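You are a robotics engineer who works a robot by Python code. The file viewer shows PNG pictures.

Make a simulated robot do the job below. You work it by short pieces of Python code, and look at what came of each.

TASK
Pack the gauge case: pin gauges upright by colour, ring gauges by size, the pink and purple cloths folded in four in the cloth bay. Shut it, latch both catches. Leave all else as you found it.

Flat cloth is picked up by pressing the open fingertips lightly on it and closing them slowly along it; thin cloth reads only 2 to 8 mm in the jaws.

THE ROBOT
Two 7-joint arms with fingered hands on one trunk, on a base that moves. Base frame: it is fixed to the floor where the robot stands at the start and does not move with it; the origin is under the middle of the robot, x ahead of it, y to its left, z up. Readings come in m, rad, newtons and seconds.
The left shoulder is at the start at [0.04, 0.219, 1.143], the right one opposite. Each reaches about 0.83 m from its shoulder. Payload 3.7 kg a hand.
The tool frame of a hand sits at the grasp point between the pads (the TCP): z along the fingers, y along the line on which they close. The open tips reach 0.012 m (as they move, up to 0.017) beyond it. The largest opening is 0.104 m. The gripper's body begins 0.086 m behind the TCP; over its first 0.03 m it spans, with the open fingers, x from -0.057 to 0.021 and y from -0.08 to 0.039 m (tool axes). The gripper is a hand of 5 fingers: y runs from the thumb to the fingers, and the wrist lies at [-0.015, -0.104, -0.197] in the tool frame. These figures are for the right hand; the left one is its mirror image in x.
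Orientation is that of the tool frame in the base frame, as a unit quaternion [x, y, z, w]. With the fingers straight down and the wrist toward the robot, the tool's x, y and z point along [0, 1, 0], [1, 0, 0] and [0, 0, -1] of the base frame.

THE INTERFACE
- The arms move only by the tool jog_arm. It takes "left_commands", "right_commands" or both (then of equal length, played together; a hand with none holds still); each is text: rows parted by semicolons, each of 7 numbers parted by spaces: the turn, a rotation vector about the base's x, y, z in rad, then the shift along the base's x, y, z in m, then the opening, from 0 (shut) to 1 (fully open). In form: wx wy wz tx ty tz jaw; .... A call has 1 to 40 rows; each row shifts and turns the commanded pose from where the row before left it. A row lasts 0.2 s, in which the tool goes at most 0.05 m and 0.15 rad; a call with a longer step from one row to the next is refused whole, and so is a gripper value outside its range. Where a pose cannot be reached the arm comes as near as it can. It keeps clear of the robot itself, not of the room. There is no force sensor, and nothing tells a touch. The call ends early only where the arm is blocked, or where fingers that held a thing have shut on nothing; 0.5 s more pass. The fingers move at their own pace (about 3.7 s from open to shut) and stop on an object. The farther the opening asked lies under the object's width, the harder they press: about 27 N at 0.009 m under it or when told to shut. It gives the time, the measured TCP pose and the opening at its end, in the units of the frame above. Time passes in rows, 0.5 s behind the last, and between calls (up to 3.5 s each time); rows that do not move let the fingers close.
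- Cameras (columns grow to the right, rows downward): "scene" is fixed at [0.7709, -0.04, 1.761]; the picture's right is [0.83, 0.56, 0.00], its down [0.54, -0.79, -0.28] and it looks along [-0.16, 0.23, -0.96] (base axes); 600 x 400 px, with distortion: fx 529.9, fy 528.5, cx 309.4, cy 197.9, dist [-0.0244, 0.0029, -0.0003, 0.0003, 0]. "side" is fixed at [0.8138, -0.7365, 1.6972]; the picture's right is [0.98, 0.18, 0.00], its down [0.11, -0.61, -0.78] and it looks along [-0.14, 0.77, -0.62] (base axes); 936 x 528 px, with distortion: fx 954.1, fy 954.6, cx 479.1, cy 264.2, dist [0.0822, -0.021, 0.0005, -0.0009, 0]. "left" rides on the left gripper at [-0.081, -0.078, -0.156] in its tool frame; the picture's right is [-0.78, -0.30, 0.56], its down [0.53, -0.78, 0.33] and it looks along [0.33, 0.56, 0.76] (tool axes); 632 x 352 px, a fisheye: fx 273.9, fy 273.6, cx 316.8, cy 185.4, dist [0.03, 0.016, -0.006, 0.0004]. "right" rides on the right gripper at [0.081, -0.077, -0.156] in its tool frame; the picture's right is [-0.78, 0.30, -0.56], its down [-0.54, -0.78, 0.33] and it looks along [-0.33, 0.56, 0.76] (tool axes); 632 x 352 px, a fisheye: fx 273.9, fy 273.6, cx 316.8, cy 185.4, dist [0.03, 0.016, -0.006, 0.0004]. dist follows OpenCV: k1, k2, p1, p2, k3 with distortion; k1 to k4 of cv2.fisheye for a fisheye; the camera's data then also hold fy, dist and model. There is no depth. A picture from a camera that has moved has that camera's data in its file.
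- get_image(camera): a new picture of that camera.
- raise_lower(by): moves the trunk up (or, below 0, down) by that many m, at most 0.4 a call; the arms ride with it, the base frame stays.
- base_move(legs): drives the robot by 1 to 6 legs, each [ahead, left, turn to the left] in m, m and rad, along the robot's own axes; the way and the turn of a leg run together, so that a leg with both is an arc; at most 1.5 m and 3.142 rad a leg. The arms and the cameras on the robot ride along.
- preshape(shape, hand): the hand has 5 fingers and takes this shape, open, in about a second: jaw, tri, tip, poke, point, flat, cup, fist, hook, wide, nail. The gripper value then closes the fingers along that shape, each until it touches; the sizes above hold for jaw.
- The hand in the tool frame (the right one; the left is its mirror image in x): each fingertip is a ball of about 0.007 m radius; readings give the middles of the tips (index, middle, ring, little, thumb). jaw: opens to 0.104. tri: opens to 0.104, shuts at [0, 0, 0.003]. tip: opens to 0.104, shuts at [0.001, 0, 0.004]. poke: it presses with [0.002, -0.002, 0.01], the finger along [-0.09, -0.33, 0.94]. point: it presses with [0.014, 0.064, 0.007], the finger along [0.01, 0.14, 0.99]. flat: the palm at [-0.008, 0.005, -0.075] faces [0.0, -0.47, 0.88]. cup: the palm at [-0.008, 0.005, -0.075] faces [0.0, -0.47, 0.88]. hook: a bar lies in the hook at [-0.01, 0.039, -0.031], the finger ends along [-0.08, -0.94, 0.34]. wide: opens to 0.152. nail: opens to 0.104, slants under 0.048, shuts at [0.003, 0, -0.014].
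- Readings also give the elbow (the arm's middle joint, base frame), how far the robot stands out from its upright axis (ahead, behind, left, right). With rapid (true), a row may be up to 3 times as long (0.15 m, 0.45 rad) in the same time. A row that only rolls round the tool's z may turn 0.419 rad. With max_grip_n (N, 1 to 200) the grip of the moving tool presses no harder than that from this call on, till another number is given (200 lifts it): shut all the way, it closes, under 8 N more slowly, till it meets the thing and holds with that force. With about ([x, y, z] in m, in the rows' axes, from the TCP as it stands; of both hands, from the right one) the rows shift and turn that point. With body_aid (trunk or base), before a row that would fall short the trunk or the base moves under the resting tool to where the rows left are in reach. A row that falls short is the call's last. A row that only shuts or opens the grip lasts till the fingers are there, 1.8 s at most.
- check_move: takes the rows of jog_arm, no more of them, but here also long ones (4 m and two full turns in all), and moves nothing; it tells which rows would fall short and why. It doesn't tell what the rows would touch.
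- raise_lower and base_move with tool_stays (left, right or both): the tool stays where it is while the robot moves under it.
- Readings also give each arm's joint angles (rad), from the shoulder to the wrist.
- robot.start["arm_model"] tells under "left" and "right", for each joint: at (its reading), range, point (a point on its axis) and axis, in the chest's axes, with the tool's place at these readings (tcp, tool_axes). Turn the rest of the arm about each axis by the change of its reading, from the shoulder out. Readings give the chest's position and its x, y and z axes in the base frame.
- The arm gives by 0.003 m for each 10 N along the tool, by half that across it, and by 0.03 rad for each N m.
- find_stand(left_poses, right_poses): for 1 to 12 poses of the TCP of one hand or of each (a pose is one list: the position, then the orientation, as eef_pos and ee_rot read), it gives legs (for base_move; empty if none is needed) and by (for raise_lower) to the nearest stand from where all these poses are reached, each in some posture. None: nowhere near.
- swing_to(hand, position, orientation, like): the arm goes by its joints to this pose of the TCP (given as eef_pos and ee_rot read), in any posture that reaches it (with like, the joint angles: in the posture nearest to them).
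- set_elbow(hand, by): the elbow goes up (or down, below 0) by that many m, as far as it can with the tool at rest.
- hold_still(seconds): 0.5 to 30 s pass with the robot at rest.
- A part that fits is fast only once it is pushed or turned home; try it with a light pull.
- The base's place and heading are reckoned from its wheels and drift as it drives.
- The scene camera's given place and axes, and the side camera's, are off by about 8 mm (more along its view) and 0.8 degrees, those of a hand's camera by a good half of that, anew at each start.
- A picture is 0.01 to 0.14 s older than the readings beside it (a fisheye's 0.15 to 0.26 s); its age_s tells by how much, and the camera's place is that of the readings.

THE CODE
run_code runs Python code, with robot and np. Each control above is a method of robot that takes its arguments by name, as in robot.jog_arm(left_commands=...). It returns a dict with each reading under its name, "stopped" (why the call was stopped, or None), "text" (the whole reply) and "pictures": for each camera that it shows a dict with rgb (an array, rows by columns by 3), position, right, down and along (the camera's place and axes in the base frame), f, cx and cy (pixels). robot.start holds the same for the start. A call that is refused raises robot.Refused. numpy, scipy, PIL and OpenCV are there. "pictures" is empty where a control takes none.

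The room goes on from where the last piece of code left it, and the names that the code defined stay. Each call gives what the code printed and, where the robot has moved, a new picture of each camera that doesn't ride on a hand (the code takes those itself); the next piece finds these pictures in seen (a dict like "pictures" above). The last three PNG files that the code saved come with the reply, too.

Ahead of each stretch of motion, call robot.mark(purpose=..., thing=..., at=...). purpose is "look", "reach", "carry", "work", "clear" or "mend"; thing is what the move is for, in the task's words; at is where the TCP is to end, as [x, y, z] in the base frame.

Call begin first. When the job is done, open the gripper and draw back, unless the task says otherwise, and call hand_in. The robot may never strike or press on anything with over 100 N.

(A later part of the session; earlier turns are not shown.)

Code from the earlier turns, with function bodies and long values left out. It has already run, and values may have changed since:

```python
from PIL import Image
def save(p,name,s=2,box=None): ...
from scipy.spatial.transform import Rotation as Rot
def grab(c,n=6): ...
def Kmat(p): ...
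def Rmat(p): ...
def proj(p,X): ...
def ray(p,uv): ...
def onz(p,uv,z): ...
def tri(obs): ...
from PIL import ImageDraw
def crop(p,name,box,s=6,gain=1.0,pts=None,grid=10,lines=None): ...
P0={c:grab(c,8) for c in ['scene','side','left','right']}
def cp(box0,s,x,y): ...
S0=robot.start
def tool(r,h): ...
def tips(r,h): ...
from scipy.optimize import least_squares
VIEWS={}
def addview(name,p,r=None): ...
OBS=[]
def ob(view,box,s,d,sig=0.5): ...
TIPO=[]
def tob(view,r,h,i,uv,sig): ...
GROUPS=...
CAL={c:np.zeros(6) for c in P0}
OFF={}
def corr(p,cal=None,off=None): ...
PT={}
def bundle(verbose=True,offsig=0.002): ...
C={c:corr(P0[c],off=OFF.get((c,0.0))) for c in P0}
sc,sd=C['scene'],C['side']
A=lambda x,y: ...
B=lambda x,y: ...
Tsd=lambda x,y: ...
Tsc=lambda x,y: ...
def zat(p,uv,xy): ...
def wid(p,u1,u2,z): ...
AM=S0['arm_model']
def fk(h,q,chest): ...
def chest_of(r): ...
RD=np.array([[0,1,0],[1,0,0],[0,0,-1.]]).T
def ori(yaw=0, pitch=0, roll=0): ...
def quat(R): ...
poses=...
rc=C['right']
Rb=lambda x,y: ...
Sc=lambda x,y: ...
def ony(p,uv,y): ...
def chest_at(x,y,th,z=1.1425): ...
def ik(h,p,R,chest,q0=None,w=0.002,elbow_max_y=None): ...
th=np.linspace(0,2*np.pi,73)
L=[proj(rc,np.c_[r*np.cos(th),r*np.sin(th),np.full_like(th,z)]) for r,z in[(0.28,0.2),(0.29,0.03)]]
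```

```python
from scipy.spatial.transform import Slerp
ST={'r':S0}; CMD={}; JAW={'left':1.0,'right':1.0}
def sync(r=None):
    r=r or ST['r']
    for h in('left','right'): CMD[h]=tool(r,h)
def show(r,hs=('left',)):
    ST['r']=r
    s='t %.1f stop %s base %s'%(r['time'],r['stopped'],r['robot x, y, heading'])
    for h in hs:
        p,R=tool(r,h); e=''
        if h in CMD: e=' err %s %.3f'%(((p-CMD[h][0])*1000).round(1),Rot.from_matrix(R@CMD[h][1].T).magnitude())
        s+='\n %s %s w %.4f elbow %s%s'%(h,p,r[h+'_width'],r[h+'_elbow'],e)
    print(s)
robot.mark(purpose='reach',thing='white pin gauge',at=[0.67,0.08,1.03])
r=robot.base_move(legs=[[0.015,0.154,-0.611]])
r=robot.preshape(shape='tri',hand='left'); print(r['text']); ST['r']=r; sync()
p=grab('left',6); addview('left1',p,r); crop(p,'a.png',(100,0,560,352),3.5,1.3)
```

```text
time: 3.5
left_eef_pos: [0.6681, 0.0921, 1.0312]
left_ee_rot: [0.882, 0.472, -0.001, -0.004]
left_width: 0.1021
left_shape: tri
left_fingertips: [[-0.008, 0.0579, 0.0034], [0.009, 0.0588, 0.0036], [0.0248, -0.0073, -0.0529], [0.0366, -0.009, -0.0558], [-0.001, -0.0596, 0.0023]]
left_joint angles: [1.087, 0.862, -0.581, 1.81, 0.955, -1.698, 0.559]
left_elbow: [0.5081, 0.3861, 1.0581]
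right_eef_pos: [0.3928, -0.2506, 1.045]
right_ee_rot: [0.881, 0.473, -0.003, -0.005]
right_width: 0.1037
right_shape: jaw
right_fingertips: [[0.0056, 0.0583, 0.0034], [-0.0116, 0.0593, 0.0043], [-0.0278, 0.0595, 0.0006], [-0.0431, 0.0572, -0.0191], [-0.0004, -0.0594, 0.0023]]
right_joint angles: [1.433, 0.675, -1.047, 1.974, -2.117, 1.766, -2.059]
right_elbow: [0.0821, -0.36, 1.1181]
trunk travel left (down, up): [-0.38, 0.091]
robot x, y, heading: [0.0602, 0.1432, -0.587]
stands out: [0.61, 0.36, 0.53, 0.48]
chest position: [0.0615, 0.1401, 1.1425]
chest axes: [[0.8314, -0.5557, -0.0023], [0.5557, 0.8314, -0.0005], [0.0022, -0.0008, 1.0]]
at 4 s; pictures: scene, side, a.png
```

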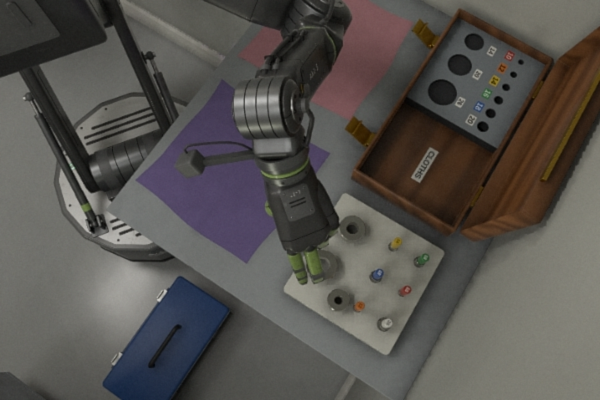

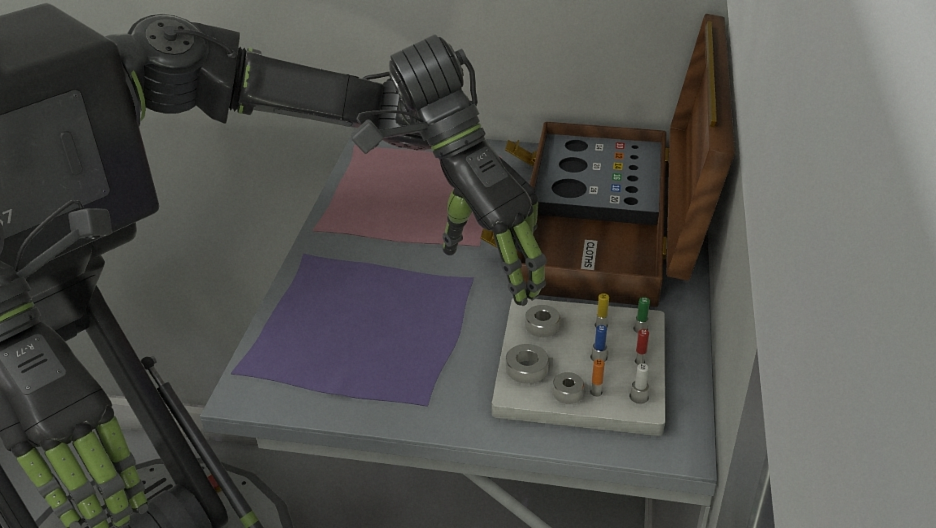

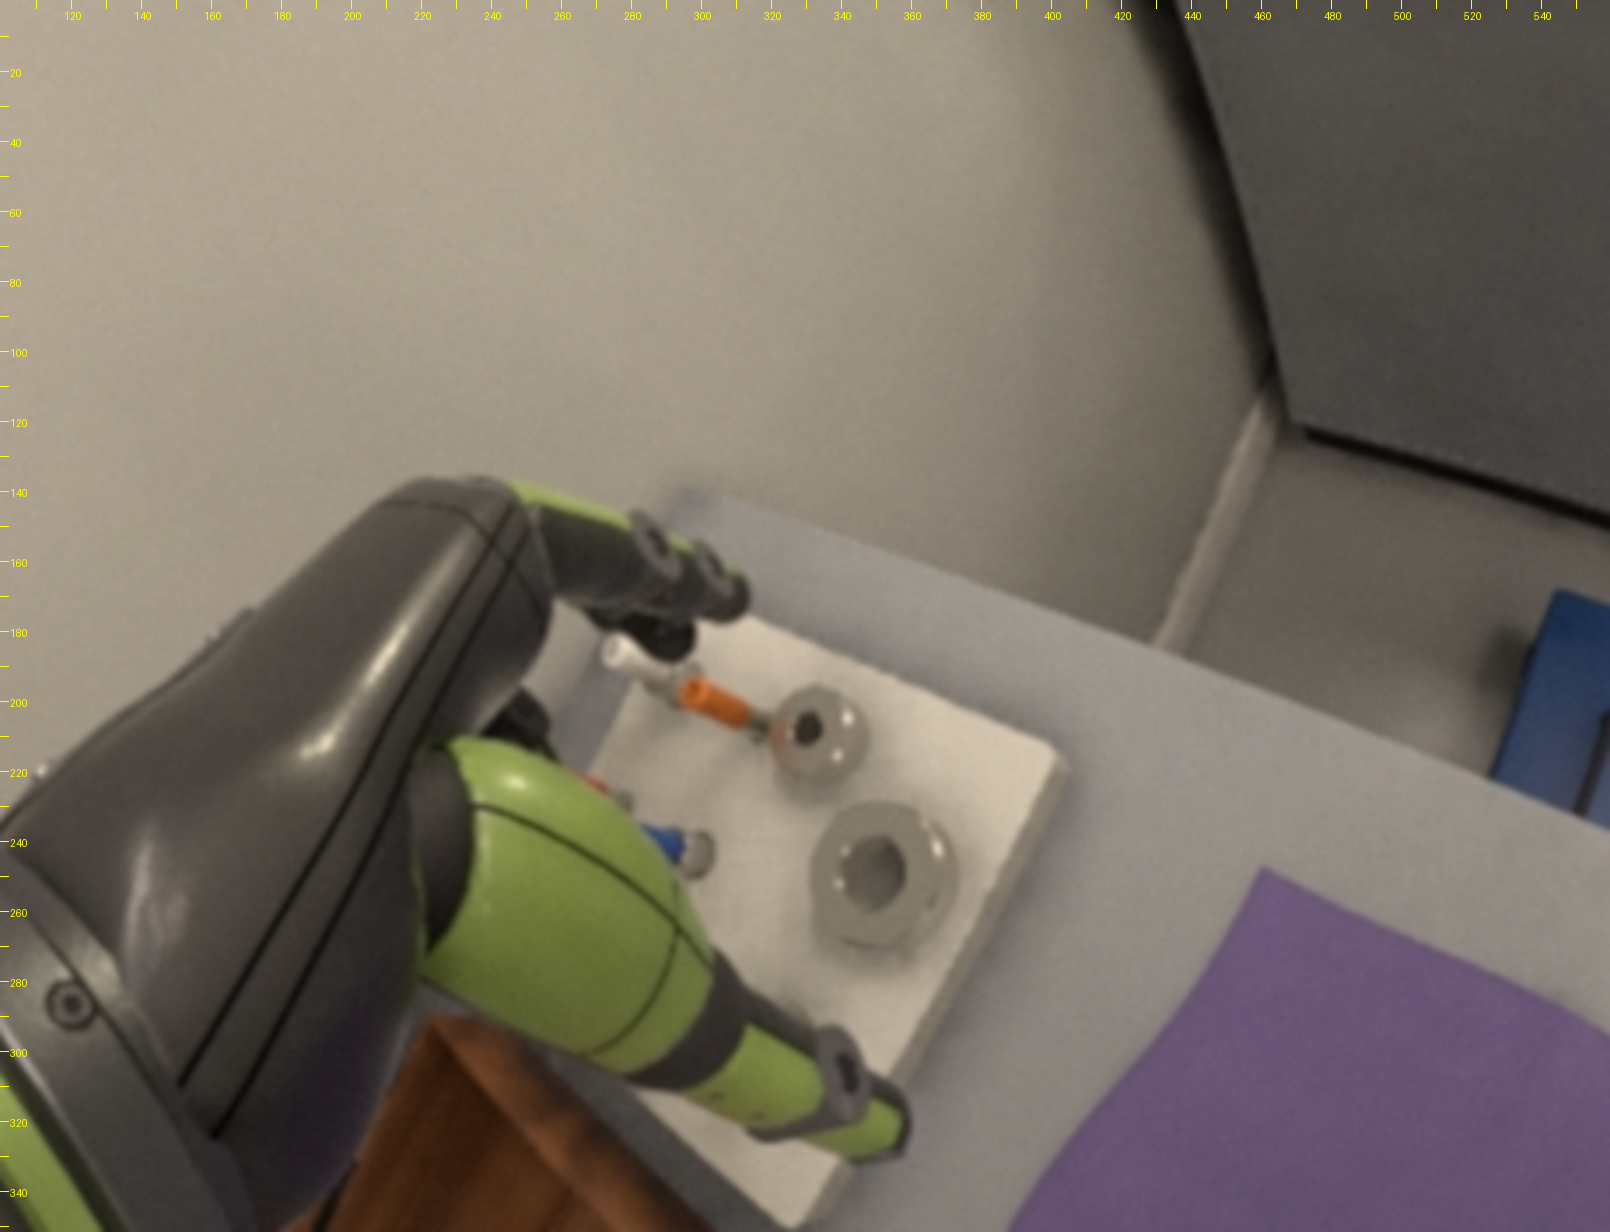

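```python
from scipy.ndimage import map_coordinates, gaussian_filter
def unit(v): v=np.array(v,float); return v/np.linalg.norm(v)
def dense(start,wps,blend):
    # wps: list of dict(p,R,j,v); returns dense samples with rounded corners
    P=[start[0]]+[np.array(w['p'],float) for w in wps]; Rs=[start[1]]
    for w in wps: Rs.append(w.get('R') if w.get('R') is not None else Rs[-1])
    out=[]; N=len(wps)
    Ls=[np.linalg.norm(P[i+1]-P[i]) for i in range(N)]
    def at(i,t):
        return P[i]+(P[i+1]-P[i])*t
    b=[0]+[min(wps[i].get('b',blend),0.5*Ls[i],0.5*Ls[i+1]) for i in range(N-1)]+[0]
    for i in range(N):
        rv=Rot.from_matrix(Rs[i+1]@Rs[i].T).as_rotvec()
        for t in np.linspace(0,1,201)[1:]:
            p=at(i,t); s=t*Ls[i]
            if b[i]>1e-6 and s<b[i]:
                u=0.5+0.5*s/b[i]; a=P[i]-unit(P[i]-P[i-1])*b[i]; c=P[i]+unit(P[i+1]-P[i])*b[i]; p=(1-u)**2*a+2*u*(1-u)*P[i]+u*u*c
            elif b[i+1]>1e-6 and Ls[i]-s<b[i+1]:
                u=0.5-0.5*(Ls[i]-s)/b[i+1]; a=P[i+1]-unit(P[i+1]-P[i])*b[i+1]; c=P[i+1]+unit(P[i+2]-P[i+1])*b[i+1]; p=(1-u)**2*a+2*u*(1-u)*P[i+1]+u*u*c
            out.append((p,Rot.from_rotvec(rv*t).as_matrix()@Rs[i],i))
    return out
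def plan(h,wps,blend=0.03,n=None,ease=True):
    st=CMD[h]; D=dense(st,wps,blend); tt=[0]; pp,Rp=st
    for p,R,i in D:
        w=wps[i]; dt=max(np.linalg.norm(p-pp)/w.get('v',0.04),Rot.from_matrix(R@Rp.T).magnitude()/w.get('w',0.12),w.get('n',0)/200,1e-9)
        tt.append(tt[-1]+dt); pp,Rp=p,R
    tt=np.array(tt[1:]); T=tt[-1]
    if n is None: n=max(1,int(np.ceil(T-1e-6)))+(1 if ease and T>2.5 else 0)
    wgt=np.ones(n)
    if ease and n>3: wgt[0]=wgt[-1]=0.5
    ts=np.cumsum(wgt)/wgt.sum()*T
    js=[]; j=JAW[h]
    for w in wps: j=w.get('j',j); js.append(j)
    out=[]
    for t in ts:
        k=min(np.searchsorted(tt,t-1e-9),len(D)-1); out.append((D[k][0],D[k][1],js[D[k][2]]))
    out[-1]=(D[-1][0],D[-1][1],js[-1])
    return out
def rows(h,seq):
    pp,Rp=CMD[h]; L=[]
    for p,R,j in seq:
        L.append(' '.join('%.5f'%x for x in list(Rot.from_matrix(R@Rp.T).as_rotvec())+list(p-pp)+[j])); pp,Rp=p,R
    return '; '.join(L)
def play(seqs,check=False,**kw):
    a={h+'_commands':rows(h,s) for h,s in seqs.items()}
    if check:
        t=robot.check_move(**a)['text']; print('check:',t); return t
    r=robot.jog_arm(**a,**kw)
    for h,s in seqs.items(): CMD[h]=(s[-1][0].copy(),s[-1][1].copy()); JAW[h]=s[-1][2]
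    show(r,tuple(seqs))
    if r['stopped']: print(r['text']); sync(r)
    return r
def W(p,R=None,**k): return dict(p=np.array(p,float),R=R,**k)
def go(h,wps,blend=0.03,check=False,hold=0,**kw):
    s=plan(h,wps,blend); s+= [s[-1]]*hold
    return play({h:s},check,**kw)
def grip(h,j,n=1,**kw): return play({h:[(CMD[h][0],CMD[h][1],j)]*n},**kw)
# ---- edge fitting
def circ(c,r,axis=(0,0,1),n=28,side=None):
    c=np.array(c,float); a=unit(axis)
    def f(cam):
        u=cam-c; u=unit(u-a*(u@a)); v=np.cross(a,u)
        t={None:np.linspace(0,2*np.pi,n,endpoint=False),'near':np.linspace(-1.3,1.3,n//2),'far':np.pi+np.linspace(-1.3,1.3,n//2)}[side]
        return c+r*(np.outer(np.cos(t),u)+np.outer(np.sin(t),v)), np.outer(-np.sin(t),u)+np.outer(np.cos(t),v)
    return f
def sil(c0,c1,r,n=8):
    c0=np.array(c0,float);c1=np.array(c1,float); a=unit(c1-c0)
    def f(cam):
        m=unit(np.cross(a,c0-cam)); C_=c0+np.outer(np.linspace(0,1,n),c1-c0)
        return np.r_[C_+r*m,C_-r*m],np.tile(a,(2*n,1))
    return f
def seg(a,b,n=15):
    a=np.array(a,float);b=np.array(b,float)
    return lambda cam:(a+np.outer(np.linspace(0,1,n),b-a),np.tile(unit(b-a),(n,1)))
def samples(q,curves):
    X,T=zip(*[c(np.array(q['position'])) for c in curves]); X=np.concatenate(X);T=np.concatenate(T)
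    uv=proj(q,X); d=proj(q,X+1e-4*T)-uv; d/=np.linalg.norm(d,axis=1)[:,None]
    return uv,np.c_[-d[:,1],d[:,0]],X
def edges(img,uv,nr,rng):
    s=np.arange(-rng-1,rng+1.01,0.25); U=uv[:,None,:]+s[None,:,None]*nr[:,None,:]
    prof=np.stack([map_coordinates(img[...,k],[U[...,1],U[...,0]],order=1,mode='nearest') for k in range(3)],-1)
    g=np.linalg.norm(prof[:,6:]-prof[:,:-6],axis=2)/1.5; sg=s[3:-3]
    g=gaussian_filter(g,(0,1.5),mode='nearest')
    pk=np.zeros_like(g,bool); pk[:,1:-1]=(g[:,1:-1]>=g[:,:-2])&(g[:,1:-1]>g[:,2:])
    sc_=np.where(pk,np.minimum(g,25)*np.exp(-0.5*(sg/(0.8*rng))**2),0); k=np.clip(sc_.argmax(1),1,len(sg)-2); i=np.arange(len(uv))
    a,b,c=g[i,k-1],g[i,k],g[i,k+1]; d=np.clip(0.5*(a-c)/np.minimum(a-2*b+c,-1e-6),-1,1)
    w=np.clip((b-2)/6,0,1)*(sc_.max(1)>0)
    w*=(uv[:,0]>2)&(uv[:,1]>2)&(uv[:,0]<img.shape[1]-3)&(uv[:,1]<img.shape[0]-3)
    return uv+nr*(sg[k]+0.25*d)[:,None],w
def efit(model,x0,sig,rngs=(5,3,2,1.5),extra=None):
    # model(x)-> list of (camera, curves, mask or None)
    x0=np.array(x0,float); sig=np.array(sig,float); x=x0.copy()
    imgs=[gaussian_filter(q['rgb'].astype(float),(0.5,0.5,0)) for q,_,_ in model(x)]
    for rng in rngs:
        tg=[]
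        for (q,cv,mask),img in zip(model(x),imgs):
            uv,nr,X=samples(q,cv); t,w=edges(img,uv,nr,rng)
            if mask is not None: w=w*mask(uv,X)
            tg.append((t,nr,w))
        def f(z):
            xx=x0+z*sig
            res=[(((samples(q,cv)[0]-t)*nr).sum(1)*w)/0.7 for (q,cv,_),(t,nr,w) in zip(model(xx),tg)]
            res=np.concatenate(res); k=max(rng/3,0.6); res=np.sign(res)*k*np.sqrt(np.log1p((res/k)**2))
            return np.r_[res,z] if extra is None else np.r_[res,z,extra(xx)]
        s=least_squares(f,(x-x0)/sig,diff_step=None,max_nfev=12); x=x0+s.x*sig
    cov=np.linalg.inv(s.jac.T@s.jac)
    return x,np.sqrt(np.diag(cov))*sig,tg
def overlay(q,cv,name=None,box=None,s=8,gain=1.3,w=None,pad=18):
    uv=samples(q,cv)[0]
    if box is None:
        box=(int(uv[:,0].min()-pad),int(uv[:,1].min()-pad),int(uv[:,0].max()+pad),int(uv[:,1].max()+pad))
    im=crop(q,None,box,s,gain); d=ImageDraw.Draw(im)
    for i,(u,v) in enumerate(uv):
        x,y=(u-box[0]+.5)*s,(v-box[1]+.5)*s; d.ellipse([x-1.2,y-1.2,x+1.2,y+1.2],fill=(0,255,255) if w is None or w[i]>0.3 else (255,0,255))
    if name: im.save(name)
    return im
def hcat(ims,name):
    o=Image.new('RGB',(sum(i.width for i in ims),max(i.height for i in ims))); x=0
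    for i in ims: o.paste(i,(x,0)); x+=i.width
    o.save(name)
def shifted(q,x,piv):
    # move a hand camera rigidly: rotation x[3:6] about piv, shift x[:3]
    Q=Rot.from_rotvec(x[3:6]).as_matrix(); o=dict(q); o['position']=piv+Q@(np.array(q['position'])-piv)+x[:3]
    o['right'],o['down'],o['along']=Rmat(q)@Q.T; return o
def pnp(p,r,obs,x0=None,sig=(.01,.01,.004,.006,.006,.015)):
    q=corr(p); piv=tool(r,p['name'])[0]; x0=np.zeros(6) if x0 is None else x0
    X=np.array([PT[k] if isinstance(k,str) else k for k,_ in obs]); U=np.array([u for _,u in obs])
    s=least_squares(lambda x:np.r_[((proj(shifted(q,x,piv),X)-U)/0.5).ravel(),(x-x0)/np.array(sig)],x0,x_scale=1e-3)
    print('pnp',s.x,'res',(proj(shifted(q,s.x,piv),X)-U).round(1).tolist()); return s.x
c_=lambda x,y:cp((100,0),3.5,x,y)
DL=pnp(p,r,[('whi',c_(617,652)),('ora',c_(694,692)),('rS',c_(805,730)),('rL',c_(871,872)),('puFR',c_(1263,866))])
Rw=ori(-20)
go('left',[W(PT['whi']+[-0.01,0,0.06],Rw,j=0.3),W(PT['whi']+[0,0,0.022],Rw)],check=True)
```

```text
pnp [-0.0018 -0.0042 -0.0017 -0.0006 -0.0047 -0.0036] res [[-0.7, -0.2], [-0.1, 0.4], [0.8, -0.3], [0.4, -0.1], [-0.4, 0.1]]
check: every row is in reach
left fingertips at the last pose, as now bent (base frame): [[0.899, 0.052, 0.943], [0.906, 0.067, 0.942], [0.849, 0.105, 0.999], [0.852, 0.117, 1.002], [0.791, 0.1, 0.944]]
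at 4 s; pictures: scene, side
```

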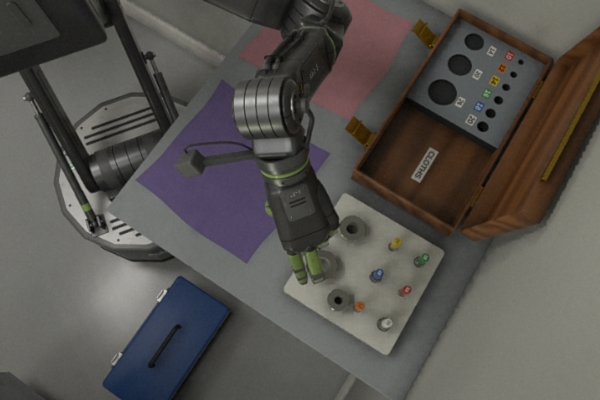

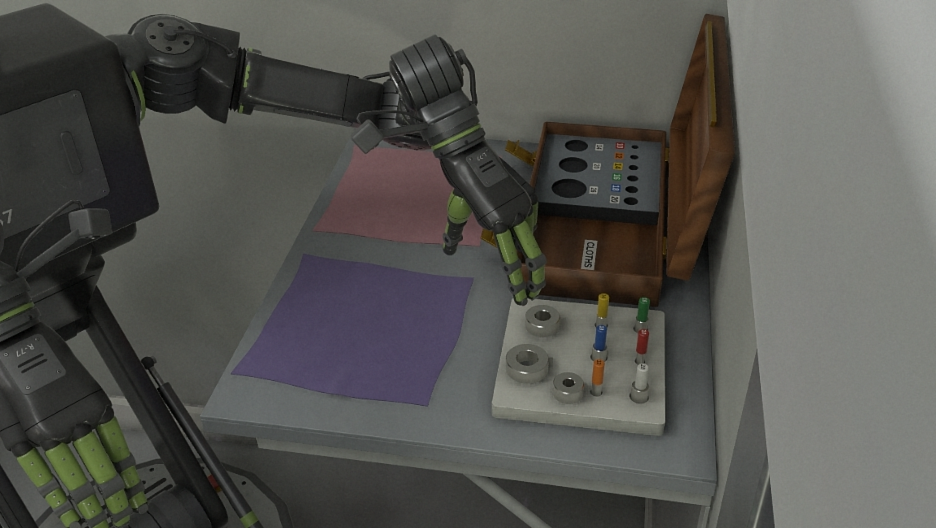

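```python
robot.mark(purpose='reach',thing='white pin gauge',at=(PT['whi']+[0,0,-0.009]).tolist())
t=PT['whi']-DL[:3]
r=go('left',[W(t+[-0.005,0,0.06],Rw,j=0.3,v=0.025),W(t+[0,0,0.018],Rw,v=0.015)])
print(r['left_fingertips'])
p=grab('left',6); ps=grab('side',4); pc=grab('scene',4)
q=shifted(corr(p),DL,tool(r,'left')[0])
crop(q,'a.png',(180,100,520,352),4.5,1.3,pts=np.r_[proj(q,[PT[k] for k in GROUPS[0]+GROUPS[1]]),proj(corr(p),tips(r,'left'))])
crop(corr(ps),'b.png',(540,230,720,420),6,1.4,pts=proj(corr(ps),tips(r,'left')+DL[:3]))
```

```text
t 6.9 stop None base [0.0602, 0.1431, -0.587]
 left [0.8487 0.0834 0.9438] w 0.0334 elbow [0.522, 0.2969, 1.065] err [-1.5  0.3  1.2] 0.005
[[-0.0084, 0.0227, 0.0035], [0.009, 0.0234, 0.0035], [0.0242, -0.0072, -0.0564], [0.0357, -0.0074, -0.0617], [0.0003, -0.0242, 0.0025]]
at 7 s; pictures: scene, side, a.png, b.png
```

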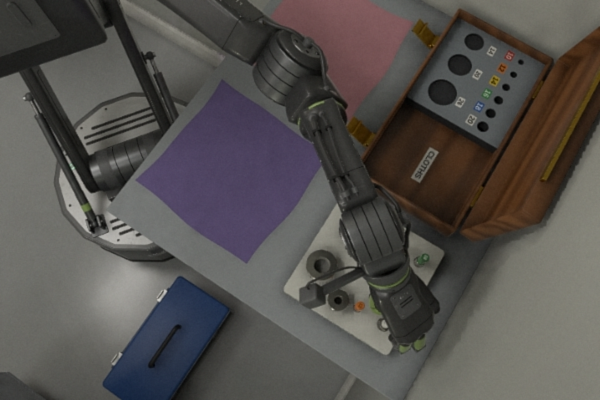

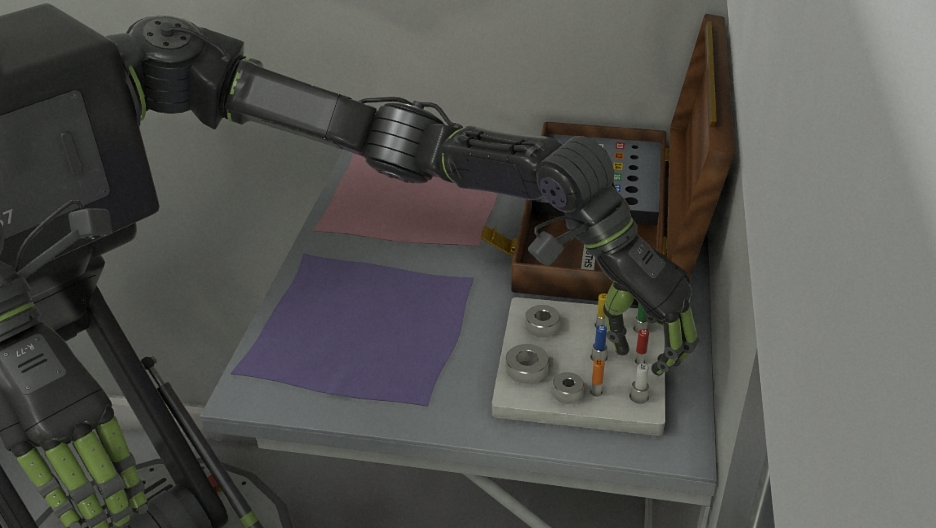

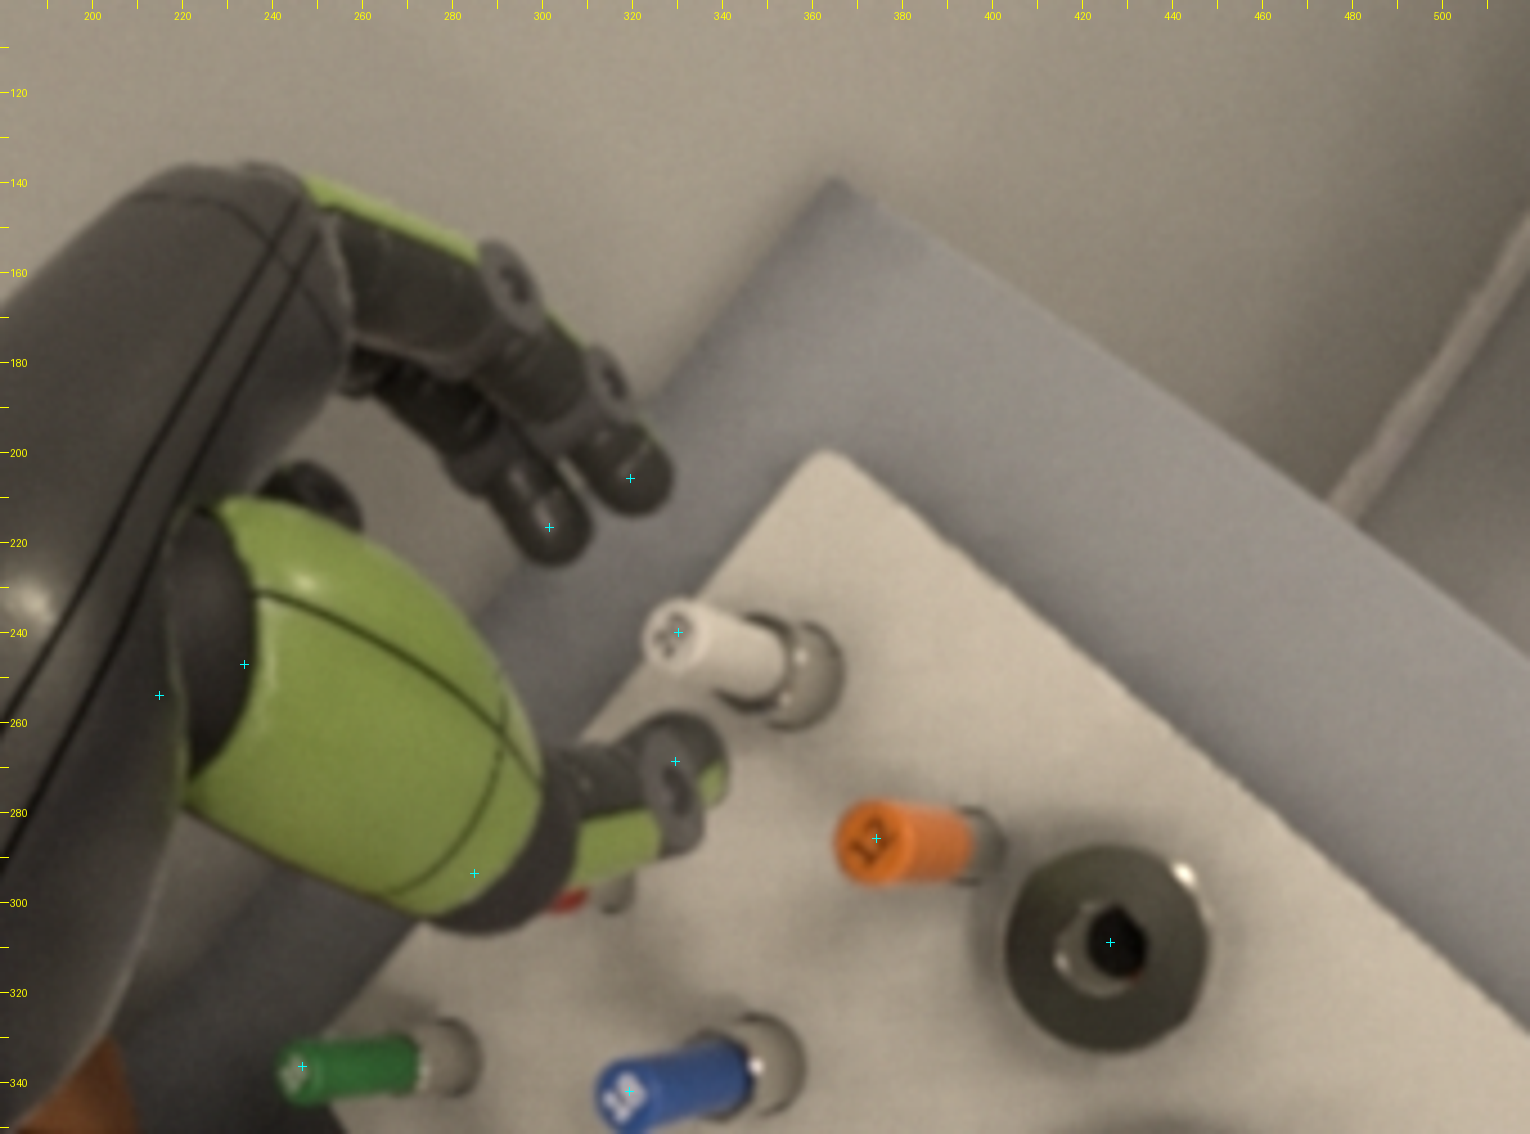

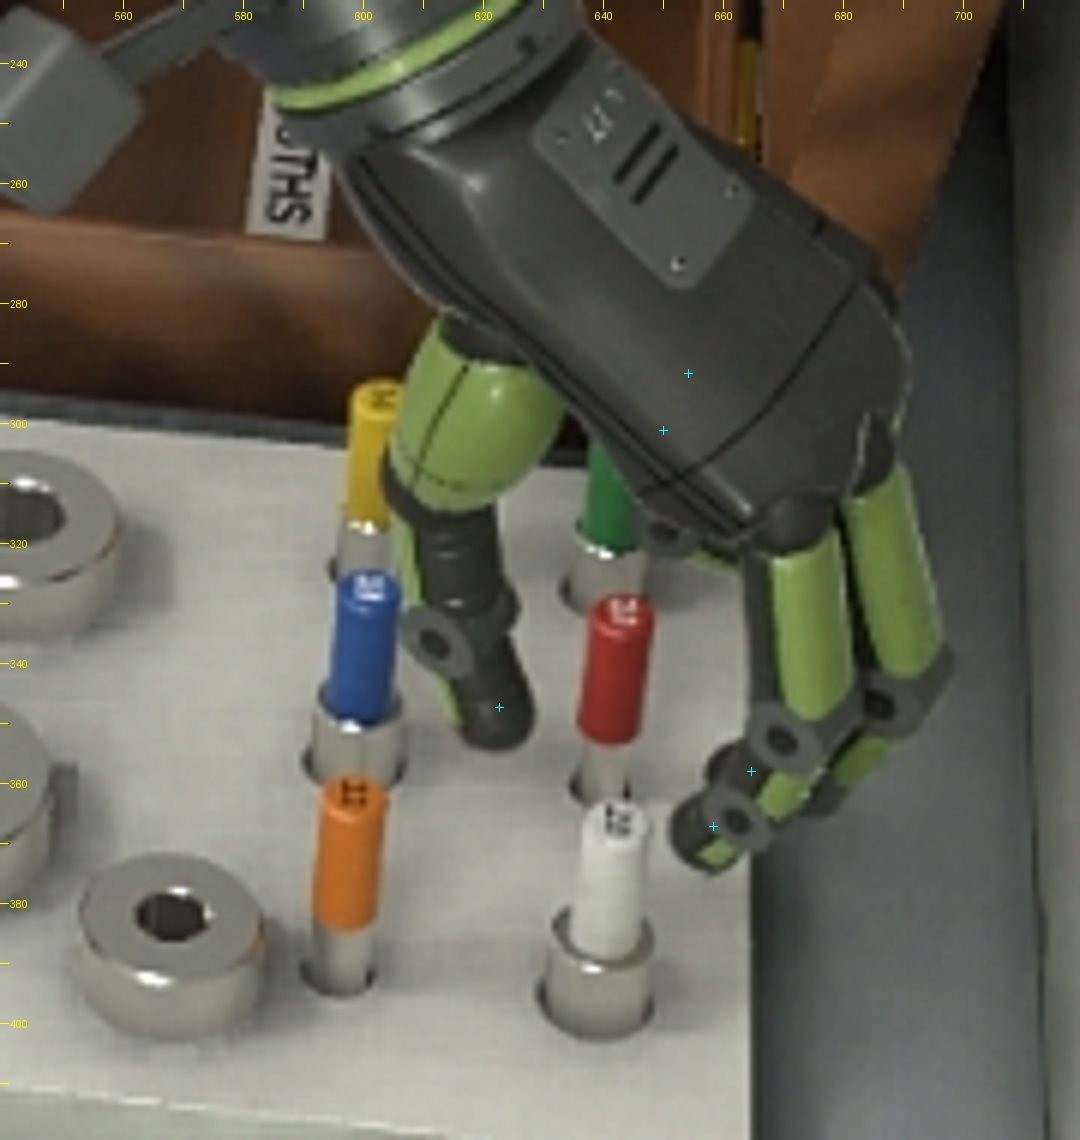

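```python
Z=np.array([0,0,1.])
DIA=dict(red=.010,ora=.012,yel=.014,gre=.016,blu=.018,whi=.020); HOLE=dict(red='h10',ora='h12',yel='h14',gre='h16',blu='h18',whi='h20')
RING=dict(rS=.018,rM=.022,rL=.026); POCK=dict(rS='pS',rM='pM',rL='pL')
def dseg(uv,a,b):
    a=np.array(a,float);b=np.array(b,float); t=np.clip((uv-a)@(b-a)/((b-a)@(b-a)),0,1); return np.linalg.norm(uv-a-np.outer(t,b-a),axis=1)
def handmask(p,r,extra=()):
    T=proj(corr(p),tips(r,'left'))
    caps=[((225,250),(262,262),46),((262,262),(285,280),33),((290,283),T[4]+[0,8],19),((300,283),T[4],15),((250,160),(292,168),22),((292,168),T[0],15),((270,190),T[1],15),((235,160),(150,300),28),((170,230),(150,330),70),((245,215),(250,215),17)]+list(extra)
    def m(uv,X):
        w=np.ones(len(uv))
        for a,b,rad in caps: w*=dseg(uv,a,b)>rad
        return w
    return m
def pincurves(top,d=None,ax=Z,rh=0.006):
    cv=[sil(top-ax*0.003,top-ax*0.026,rh,7),circ(top-ax*0.0006,rh-0.0002,ax,16,'far')]
    return cv
INTRAY=set(DIA)|set(RING)
def traycurves():
    cv=[]
    for k in INTRAY:
        if k in DIA: cv+=pincurves(PT[k])
        else: cv+=[circ(PT[k]-Z*0.001,RING[k]-0.0002,Z,24,'far'),circ(PT[k]-Z*0.017,RING[k]-0.0002,Z,24,'near')]
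    return cv
def loc(p,r,cv,x0,sig=(.003,.003,.002,.003,.003,.003),name='a.png',rngs=(5,3,2,1.5),mask=None,box=(180,100,520,352)):
    q=corr(p); piv=tool(r,p['name'])[0]; m=mask or handmask(p,r)
    x,sd_,tg=efit(lambda x:[(shifted(q,x,piv),cv,m)],x0,sig,rngs)
    print('loc',(x*1000).round(1),'sd',(sd_*1000).round(2))
    if name: overlay(shifted(q,x,piv),cv,name,box,4,w=tg[0][2])
    return x
x=loc(p,r,traycurves(),DL)
def pin_in_tool(k,x,r):
    P,R=tool(r,'left'); Q=Rot.from_rotvec(x[3:]).as_matrix(); return (Q@R).T@(PT[k]-P-x[:3])
print(pin_in_tool('whi',x,r))
```

```text
loc [-1.3 -4.9 -4.   0.8 -5.4 -7.1] sd [0.25 0.26 0.55 2.77 2.83 1.71]
[0.0007 0.0009 0.0168]
at 7 s; pictures: a.png
```

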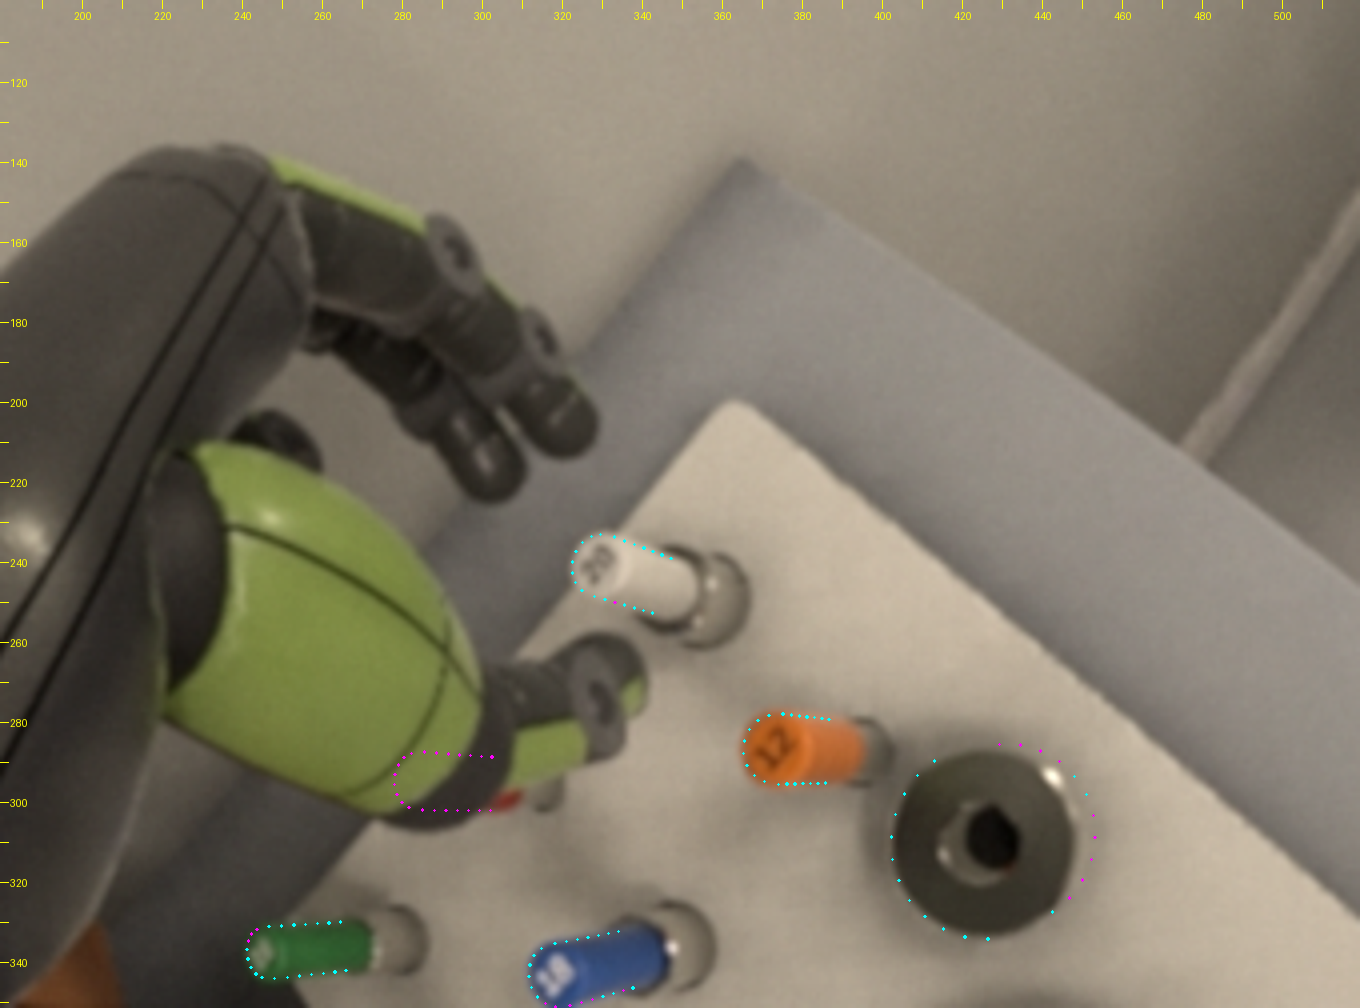

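```python
STAND={('left',0.0):0,('right',0.0):0}; OFF6={k:np.r_[v,0,0,0] for k,v in OFF.items()}; POSE={('left',0.0):tool(S0,'left'),('right',0.0):tool(S0,'right')}
CUR_STAND=1
def reg(name,p,r,h='left',x=None):
    addview(name,p,r); k=(h,r['time']); STAND[k]=CUR_STAND; POSE[k]=tool(r,h)
    if k not in OFF6: OFF6[k]=np.array(DL if x is None else x)
def bundle(verbose=True):
    names=sorted({o[1] for o in OBS}); cams=list(CAL); keys=sorted(OFF6)
    for n in names:
        if n not in PT:
            o=[(corr(VIEWS[v]['p']),uv) for v,k,uv,s in OBS if k==n]; PT[n]=tri(o)[0]
    x0=np.r_[np.concatenate([CAL[c] for c in cams]),np.concatenate([OFF6[k] for k in keys]),np.concatenate([PT[n] for n in names])]
    byv={v:[o for o in OBS if o[0]==v] for v in VIEWS}
    def un(x):
        cal={c:x[6*i:6*i+6] for i,c in enumerate(cams)}; j=6*len(cams)
        off={k:x[j+6*i:j+6*i+6] for i,k in enumerate(keys)}; j+=6*len(keys)
        return cal,off,{n:x[j+3*i:j+3*i+3] for i,n in enumerate(names)}
    def f(x,rep=False):
        cal,off,pt=un(x); res=[]
        for v,V in VIEWS.items():
            q=corr(V['p'],cal[V['cam']])
            if V['pose'] is not None: q=shifted(q,off[(V['cam'],V['r']['time'])],V['pose'][0])
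            if byv[v]:
                e=proj(q,[pt[o[1]] for o in byv[v]])-np.array([o[2] for o in byv[v]])
                res.append((e/np.array([o[3] for o in byv[v]])[:,None]).ravel())
                if rep: print(v,'rms',np.sqrt((e**2).mean()).round(2),[(o[1],ee.round(1).tolist()) for o,ee in zip(byv[v],e) if abs(ee).max()>0.8])
            for t in TIPO:
                if t[0]==v:
                    o=off[t[4]]; piv=POSE[t[4]][0]; X=piv+o[:3]+Rot.from_rotvec(o[3:]).apply(t[1]-piv)
                    e=proj(q,X)[0]-t[2]; res.append(e/t[3])
                    if rep and abs(e).max()>1.2: print('  tip',v,t[4],e.round(1))
        for c in cams:
            k=1 if c in('scene','side') else 0.55
            res.append(cal[c][:3]/(0.009*k)); res.append(cal[c][3:]/(np.array([.005,.005,.009])*k))
        for s_ in set(STAND.values()):
            O=np.array([off[k] for k in keys if STAND[k]==s_]); m=O.mean(0) if s_ else np.zeros(6)
            if s_: m=m*np.array([1,1,0,0,0,1]); res.append(m/np.array([.008,.008,1,1,1,.015]))
            res.append(((O-m)/np.array([.002]*3+[.004]*3)).ravel())
        for g in GROUPS:
            z=np.array([pt[n][2] for n in g if n in pt]); res.append((z-z.mean())/0.0003)
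        return np.concatenate(res)
    s=least_squares(f,x0,loss='soft_l1',f_scale=2,x_scale=0.001,max_nfev=30)
    cal,off,pt=un(s.x); CAL.update(cal); OFF6.update(off); PT.update(pt)
    if verbose:
        f(s.x,True)
        for c in cams: print(c,CAL[c])
        for k in keys: print(k,(OFF6[k]*1000).round(1))
v1=VIEWS['left1']; reg('left1',v1['p'],v1['r'])
ob('left1',(100,0),3.5,dict(whi=(617,652),ora=(694,692),rS=(805,730),rL=(871,872),puFR=(1263,866)),0.7)
reg('left2',p,r); addview('side2',ps)
ob('left2',(180,100),4.5,dict(whi=(672,635),ora=(871,842),blu=(625,1095),gre=(298,1072),rS=(1106,948)),0.5)
tob('left2',r,'left',0,cp((180,100),4.5,633,474),0.7); tob('left2',r,'left',1,cp((180,100),4.5,551,524),0.7); tob('left2',r,'left',4,cp((180,100),4.5,678,762),1.2)
tob('side2',r,'left',0,cp((540,230),6,708,833),0.6); tob('side2',r,'left',4,cp((540,230),6,497,711),0.6)
bundle(); x=OFF6[('left',r['time'])]; print(pin_in_tool('whi',x,r)); print(PT['whi'],PT['h20'],PT['h10'],PT['puFR'])
```

```text
scene0 rms 0.16 []
  tip scene0 ('right', 0.0) [-1.3 -0.2]
side0 rms 0.16 []
left0 rms 0.22 []
  tip left0 ('left', 0.0) [ 0.7 -1.5]
right0 rms 0.2 []
left1 rms 0.42 []
left2 rms 0.14 []
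scene [ 0.0004 -0.0155 -0.0031 -0.0015 -0.007   0.0092]
side [-0.0071  0.0082 -0.0061  0.0036  0.0028  0.0081]
left [-0.0054  0.0002  0.002  -0.0004 -0.0009 -0.    ]
right [ 0.0031 -0.0038  0.0018  0.0001  0.0002  0.0061]
('left', 0.0) [-0.3  0.4  0.9 -2.6 -0.4  0.3]
('left', 3.5) [-2.  -4.5 -0.   0.  -1.1 -2.9]
('left', 6.9) [-2.1 -5.8 -1.  -0.1 -0.4 -4.2]
('right', 0.0) [ 0.7 -0.9  0.8 -3.7  0.9 -1.7]
[0.002  0.0016 0.0193]
[0.8487 0.0789 0.9235] [0.8151 0.4727 0.8845] [0.8122 0.6299 0.8844] [0.6032 0.0372 0.8574]
at 7 s; pictures: none, as the robot has not moved
```

```python
q=shifted(corr(p),x,tool(r,'left')[0]); m=handmask(p,r)
xx,s_,_=efit(lambda z:[(q,sum([pincurves(PT[k]+np.r_[z[2+2*i:4+2*i],0],rh=z[0]) for i,k in enumerate(['whi','ora','blu','gre'])],[])+[circ(PT['rS']-Z*.001,z[1])],m)],[.006,.018]+[0]*8,[.001,.001]+[.0005]*8,(2,1.5))
print(xx*1000,s_*1000)
R=tool(r,'left')[1]
robot.mark(purpose='reach',thing='white pin gauge',at=(PT['whi']+[0,0,-0.009]).tolist())
d=R@np.array([0.0014,0.0003,0.0]); c=CMD['left'][0]
r=go('left',[W(c+d+[0,0,-0.008],v=0.01),W(c+d+[0,0,-0.0285],v=0.01,j=0.24)],blend=0.004)
r=grip('left',0.0,max_grip_n=10); print(r['left_fingertips'])
p=grab('left',6); ps=grab('side',4)
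hcat([crop(corr(p),None,(270,170,410,310),7,1.4),crop(corr(ps),None,(600,330,700,420),8,1.4)],'a.png')
```

```text
[ 6.233  17.2606  0.2405 -0.0203  0.1398  0.2953 -0.1612  0.4509 -0.3601  0.1974] [0.0894 0.1488 0.2737 0.2013 0.1969 0.1964 0.2061 0.2974 0.2765 0.3413]
t 8.2 stop None base [0.0602, 0.1431, -0.587]
 left [0.8495 0.0842 0.9158] w 0.0228 elbow [0.5181, 0.298, 1.0521] err [-1.5 -0.1  1.7] 0.005
t 9.9 stop None base [0.0602, 0.1431, -0.587]
 left [0.8496 0.0843 0.9157] w 0.0054 elbow [0.5181, 0.298, 1.0521] err [-1.4  0.   1.6] 0.005
[[-0.0088, 0.0069, 0.0033], [0.0069, 0.0099, 0.0039], [0.0253, -0.0075, -0.0602], [0.0359, -0.0073, -0.0668], [-0.0007, -0.0115, 0.002]]
at 10 s; pictures: scene, side, a.png
```

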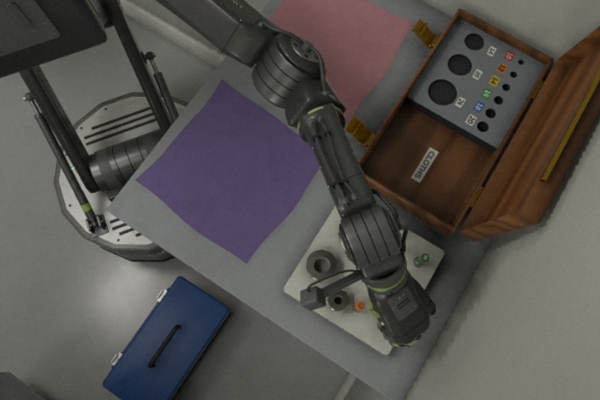

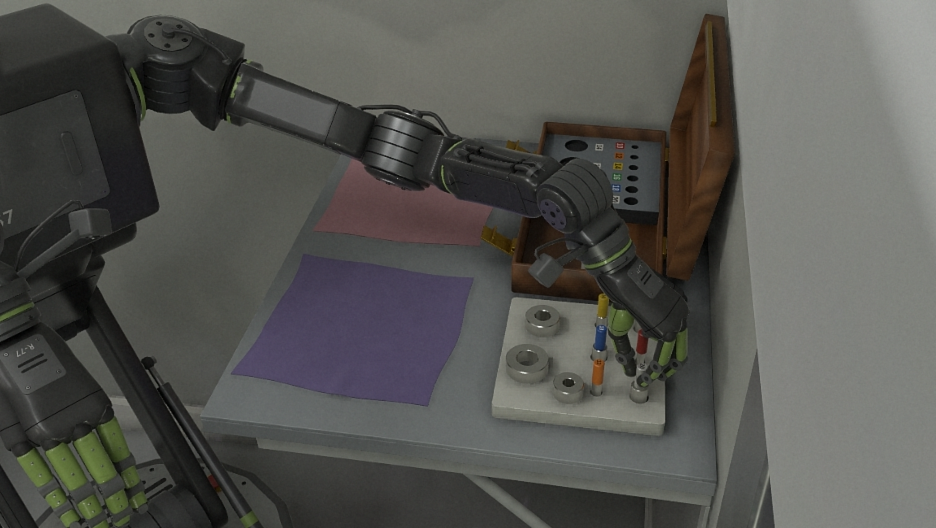

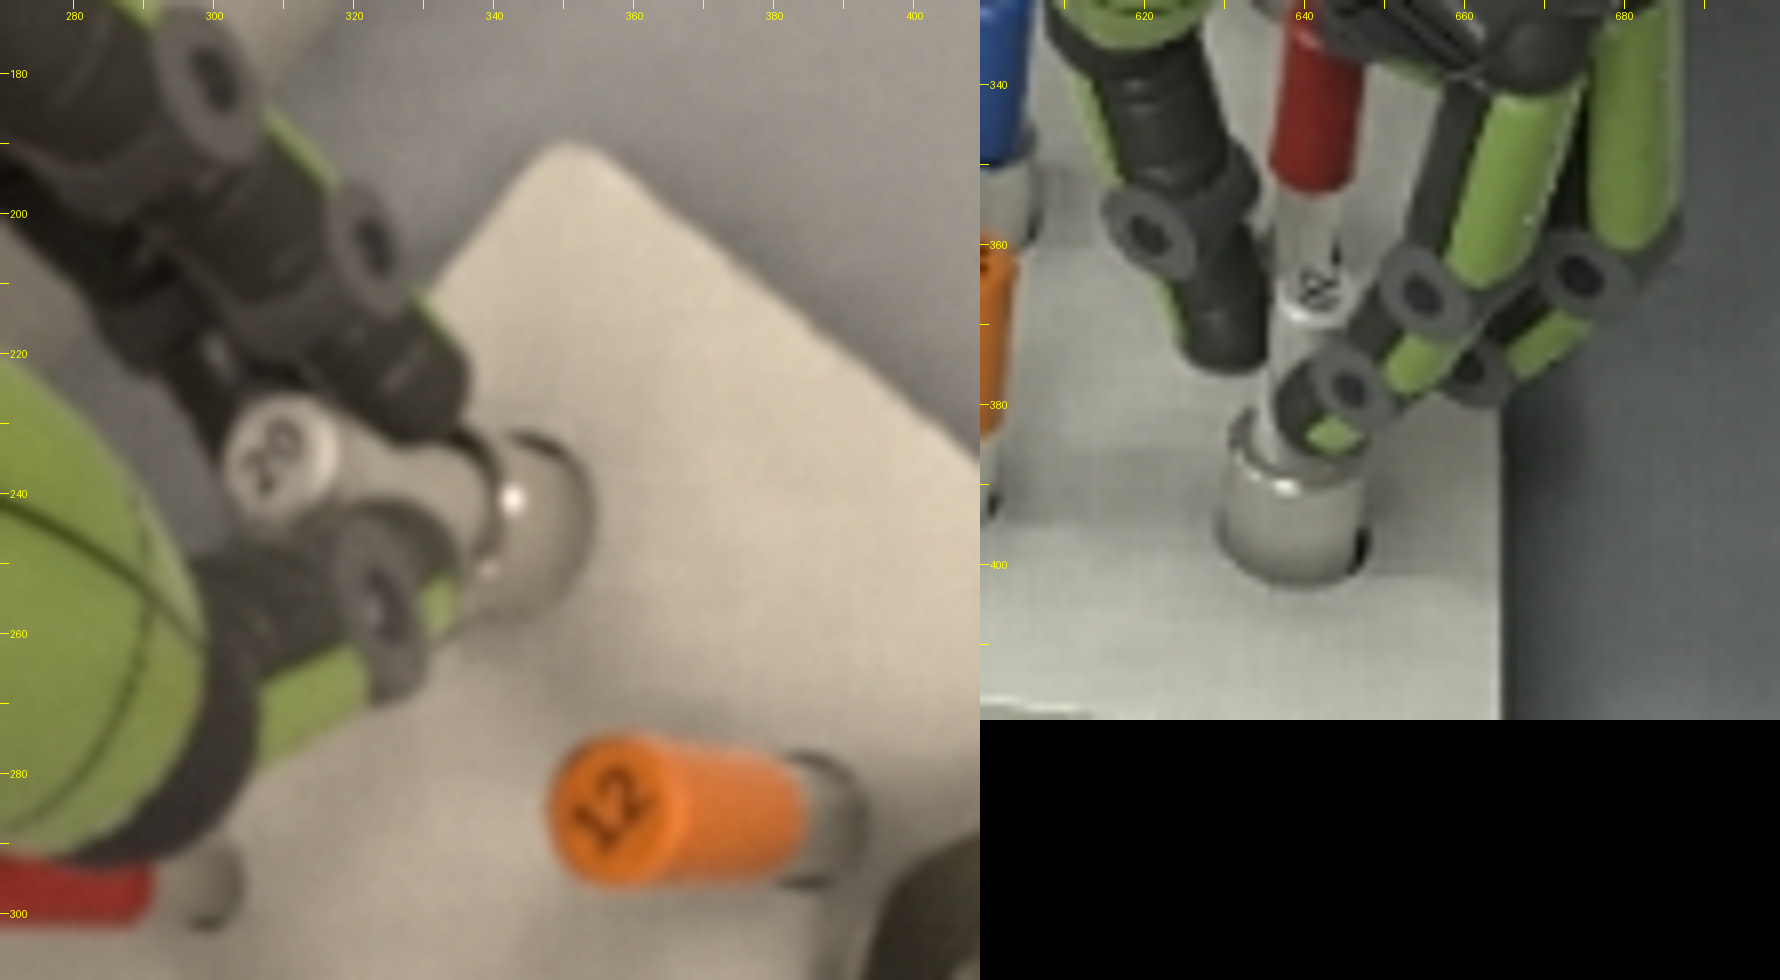

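```python
RH=0.00623; RING=dict(rS=.0175,rM=.0215,rL=.0255)
def pincurves(top,d=None,ax=Z,rh=RH):
    return [sil(top-ax*0.003,top-ax*0.026,rh,7),circ(top-ax*0.0006,rh-0.0002,ax,16,'far')]
DL=x.copy(); INTRAY.discard('whi')
c=CMD['left'][0].copy(); Rp=ori(0)
t=c+(PT['h20']-PT['whi'])*[1,1,0]+[0,0,0.04]
robot.mark(purpose='carry',thing='white pin gauge',at=(t-[0,0,0.038]).tolist())
r=go('left',[W(c+[0,0,0.03],v=0.01,b=0.003),W(c+[0,0,0.085],v=0.03,b=0.02),W([0.80,0.2,c[2]+0.09],ori(-12),v=0.045),W(t+[0,0,0.045],Rp,v=0.045),W(t,v=0.02)],blend=0.035)
print(r['left_fingertips'])
p=grab('left',6); ps=grab('side',6)
q=shifted(corr(p),DL,tool(r,'left')[0])
crop(q,'a.png',(180,100,520,352),4.5,1.3,pts=proj(q,[PT[k] for k in GROUPS[2]]))
crop(corr(ps),'b.png',(590,130,690,220),12,1.7,pts=proj(corr(ps),tips(r,'left')+DL[:3]))
```

```text
t 14.0 stop None base [0.0602, 0.1431, -0.587]
 left [0.8162 0.4786 0.9549] w 0.0060 elbow [0.4221, 0.5401, 1.1161] err [-1.2  0.5  0.8] 0.004
[[-0.0094, 0.0058, 0.0033], [0.009, 0.0105, 0.0045], [0.0253, -0.004, -0.0653], [0.0365, -0.006, -0.0702], [-0.0002, -0.0099, 0.0026]]
at 14 s; pictures: scene, side, a.png, b.png
```

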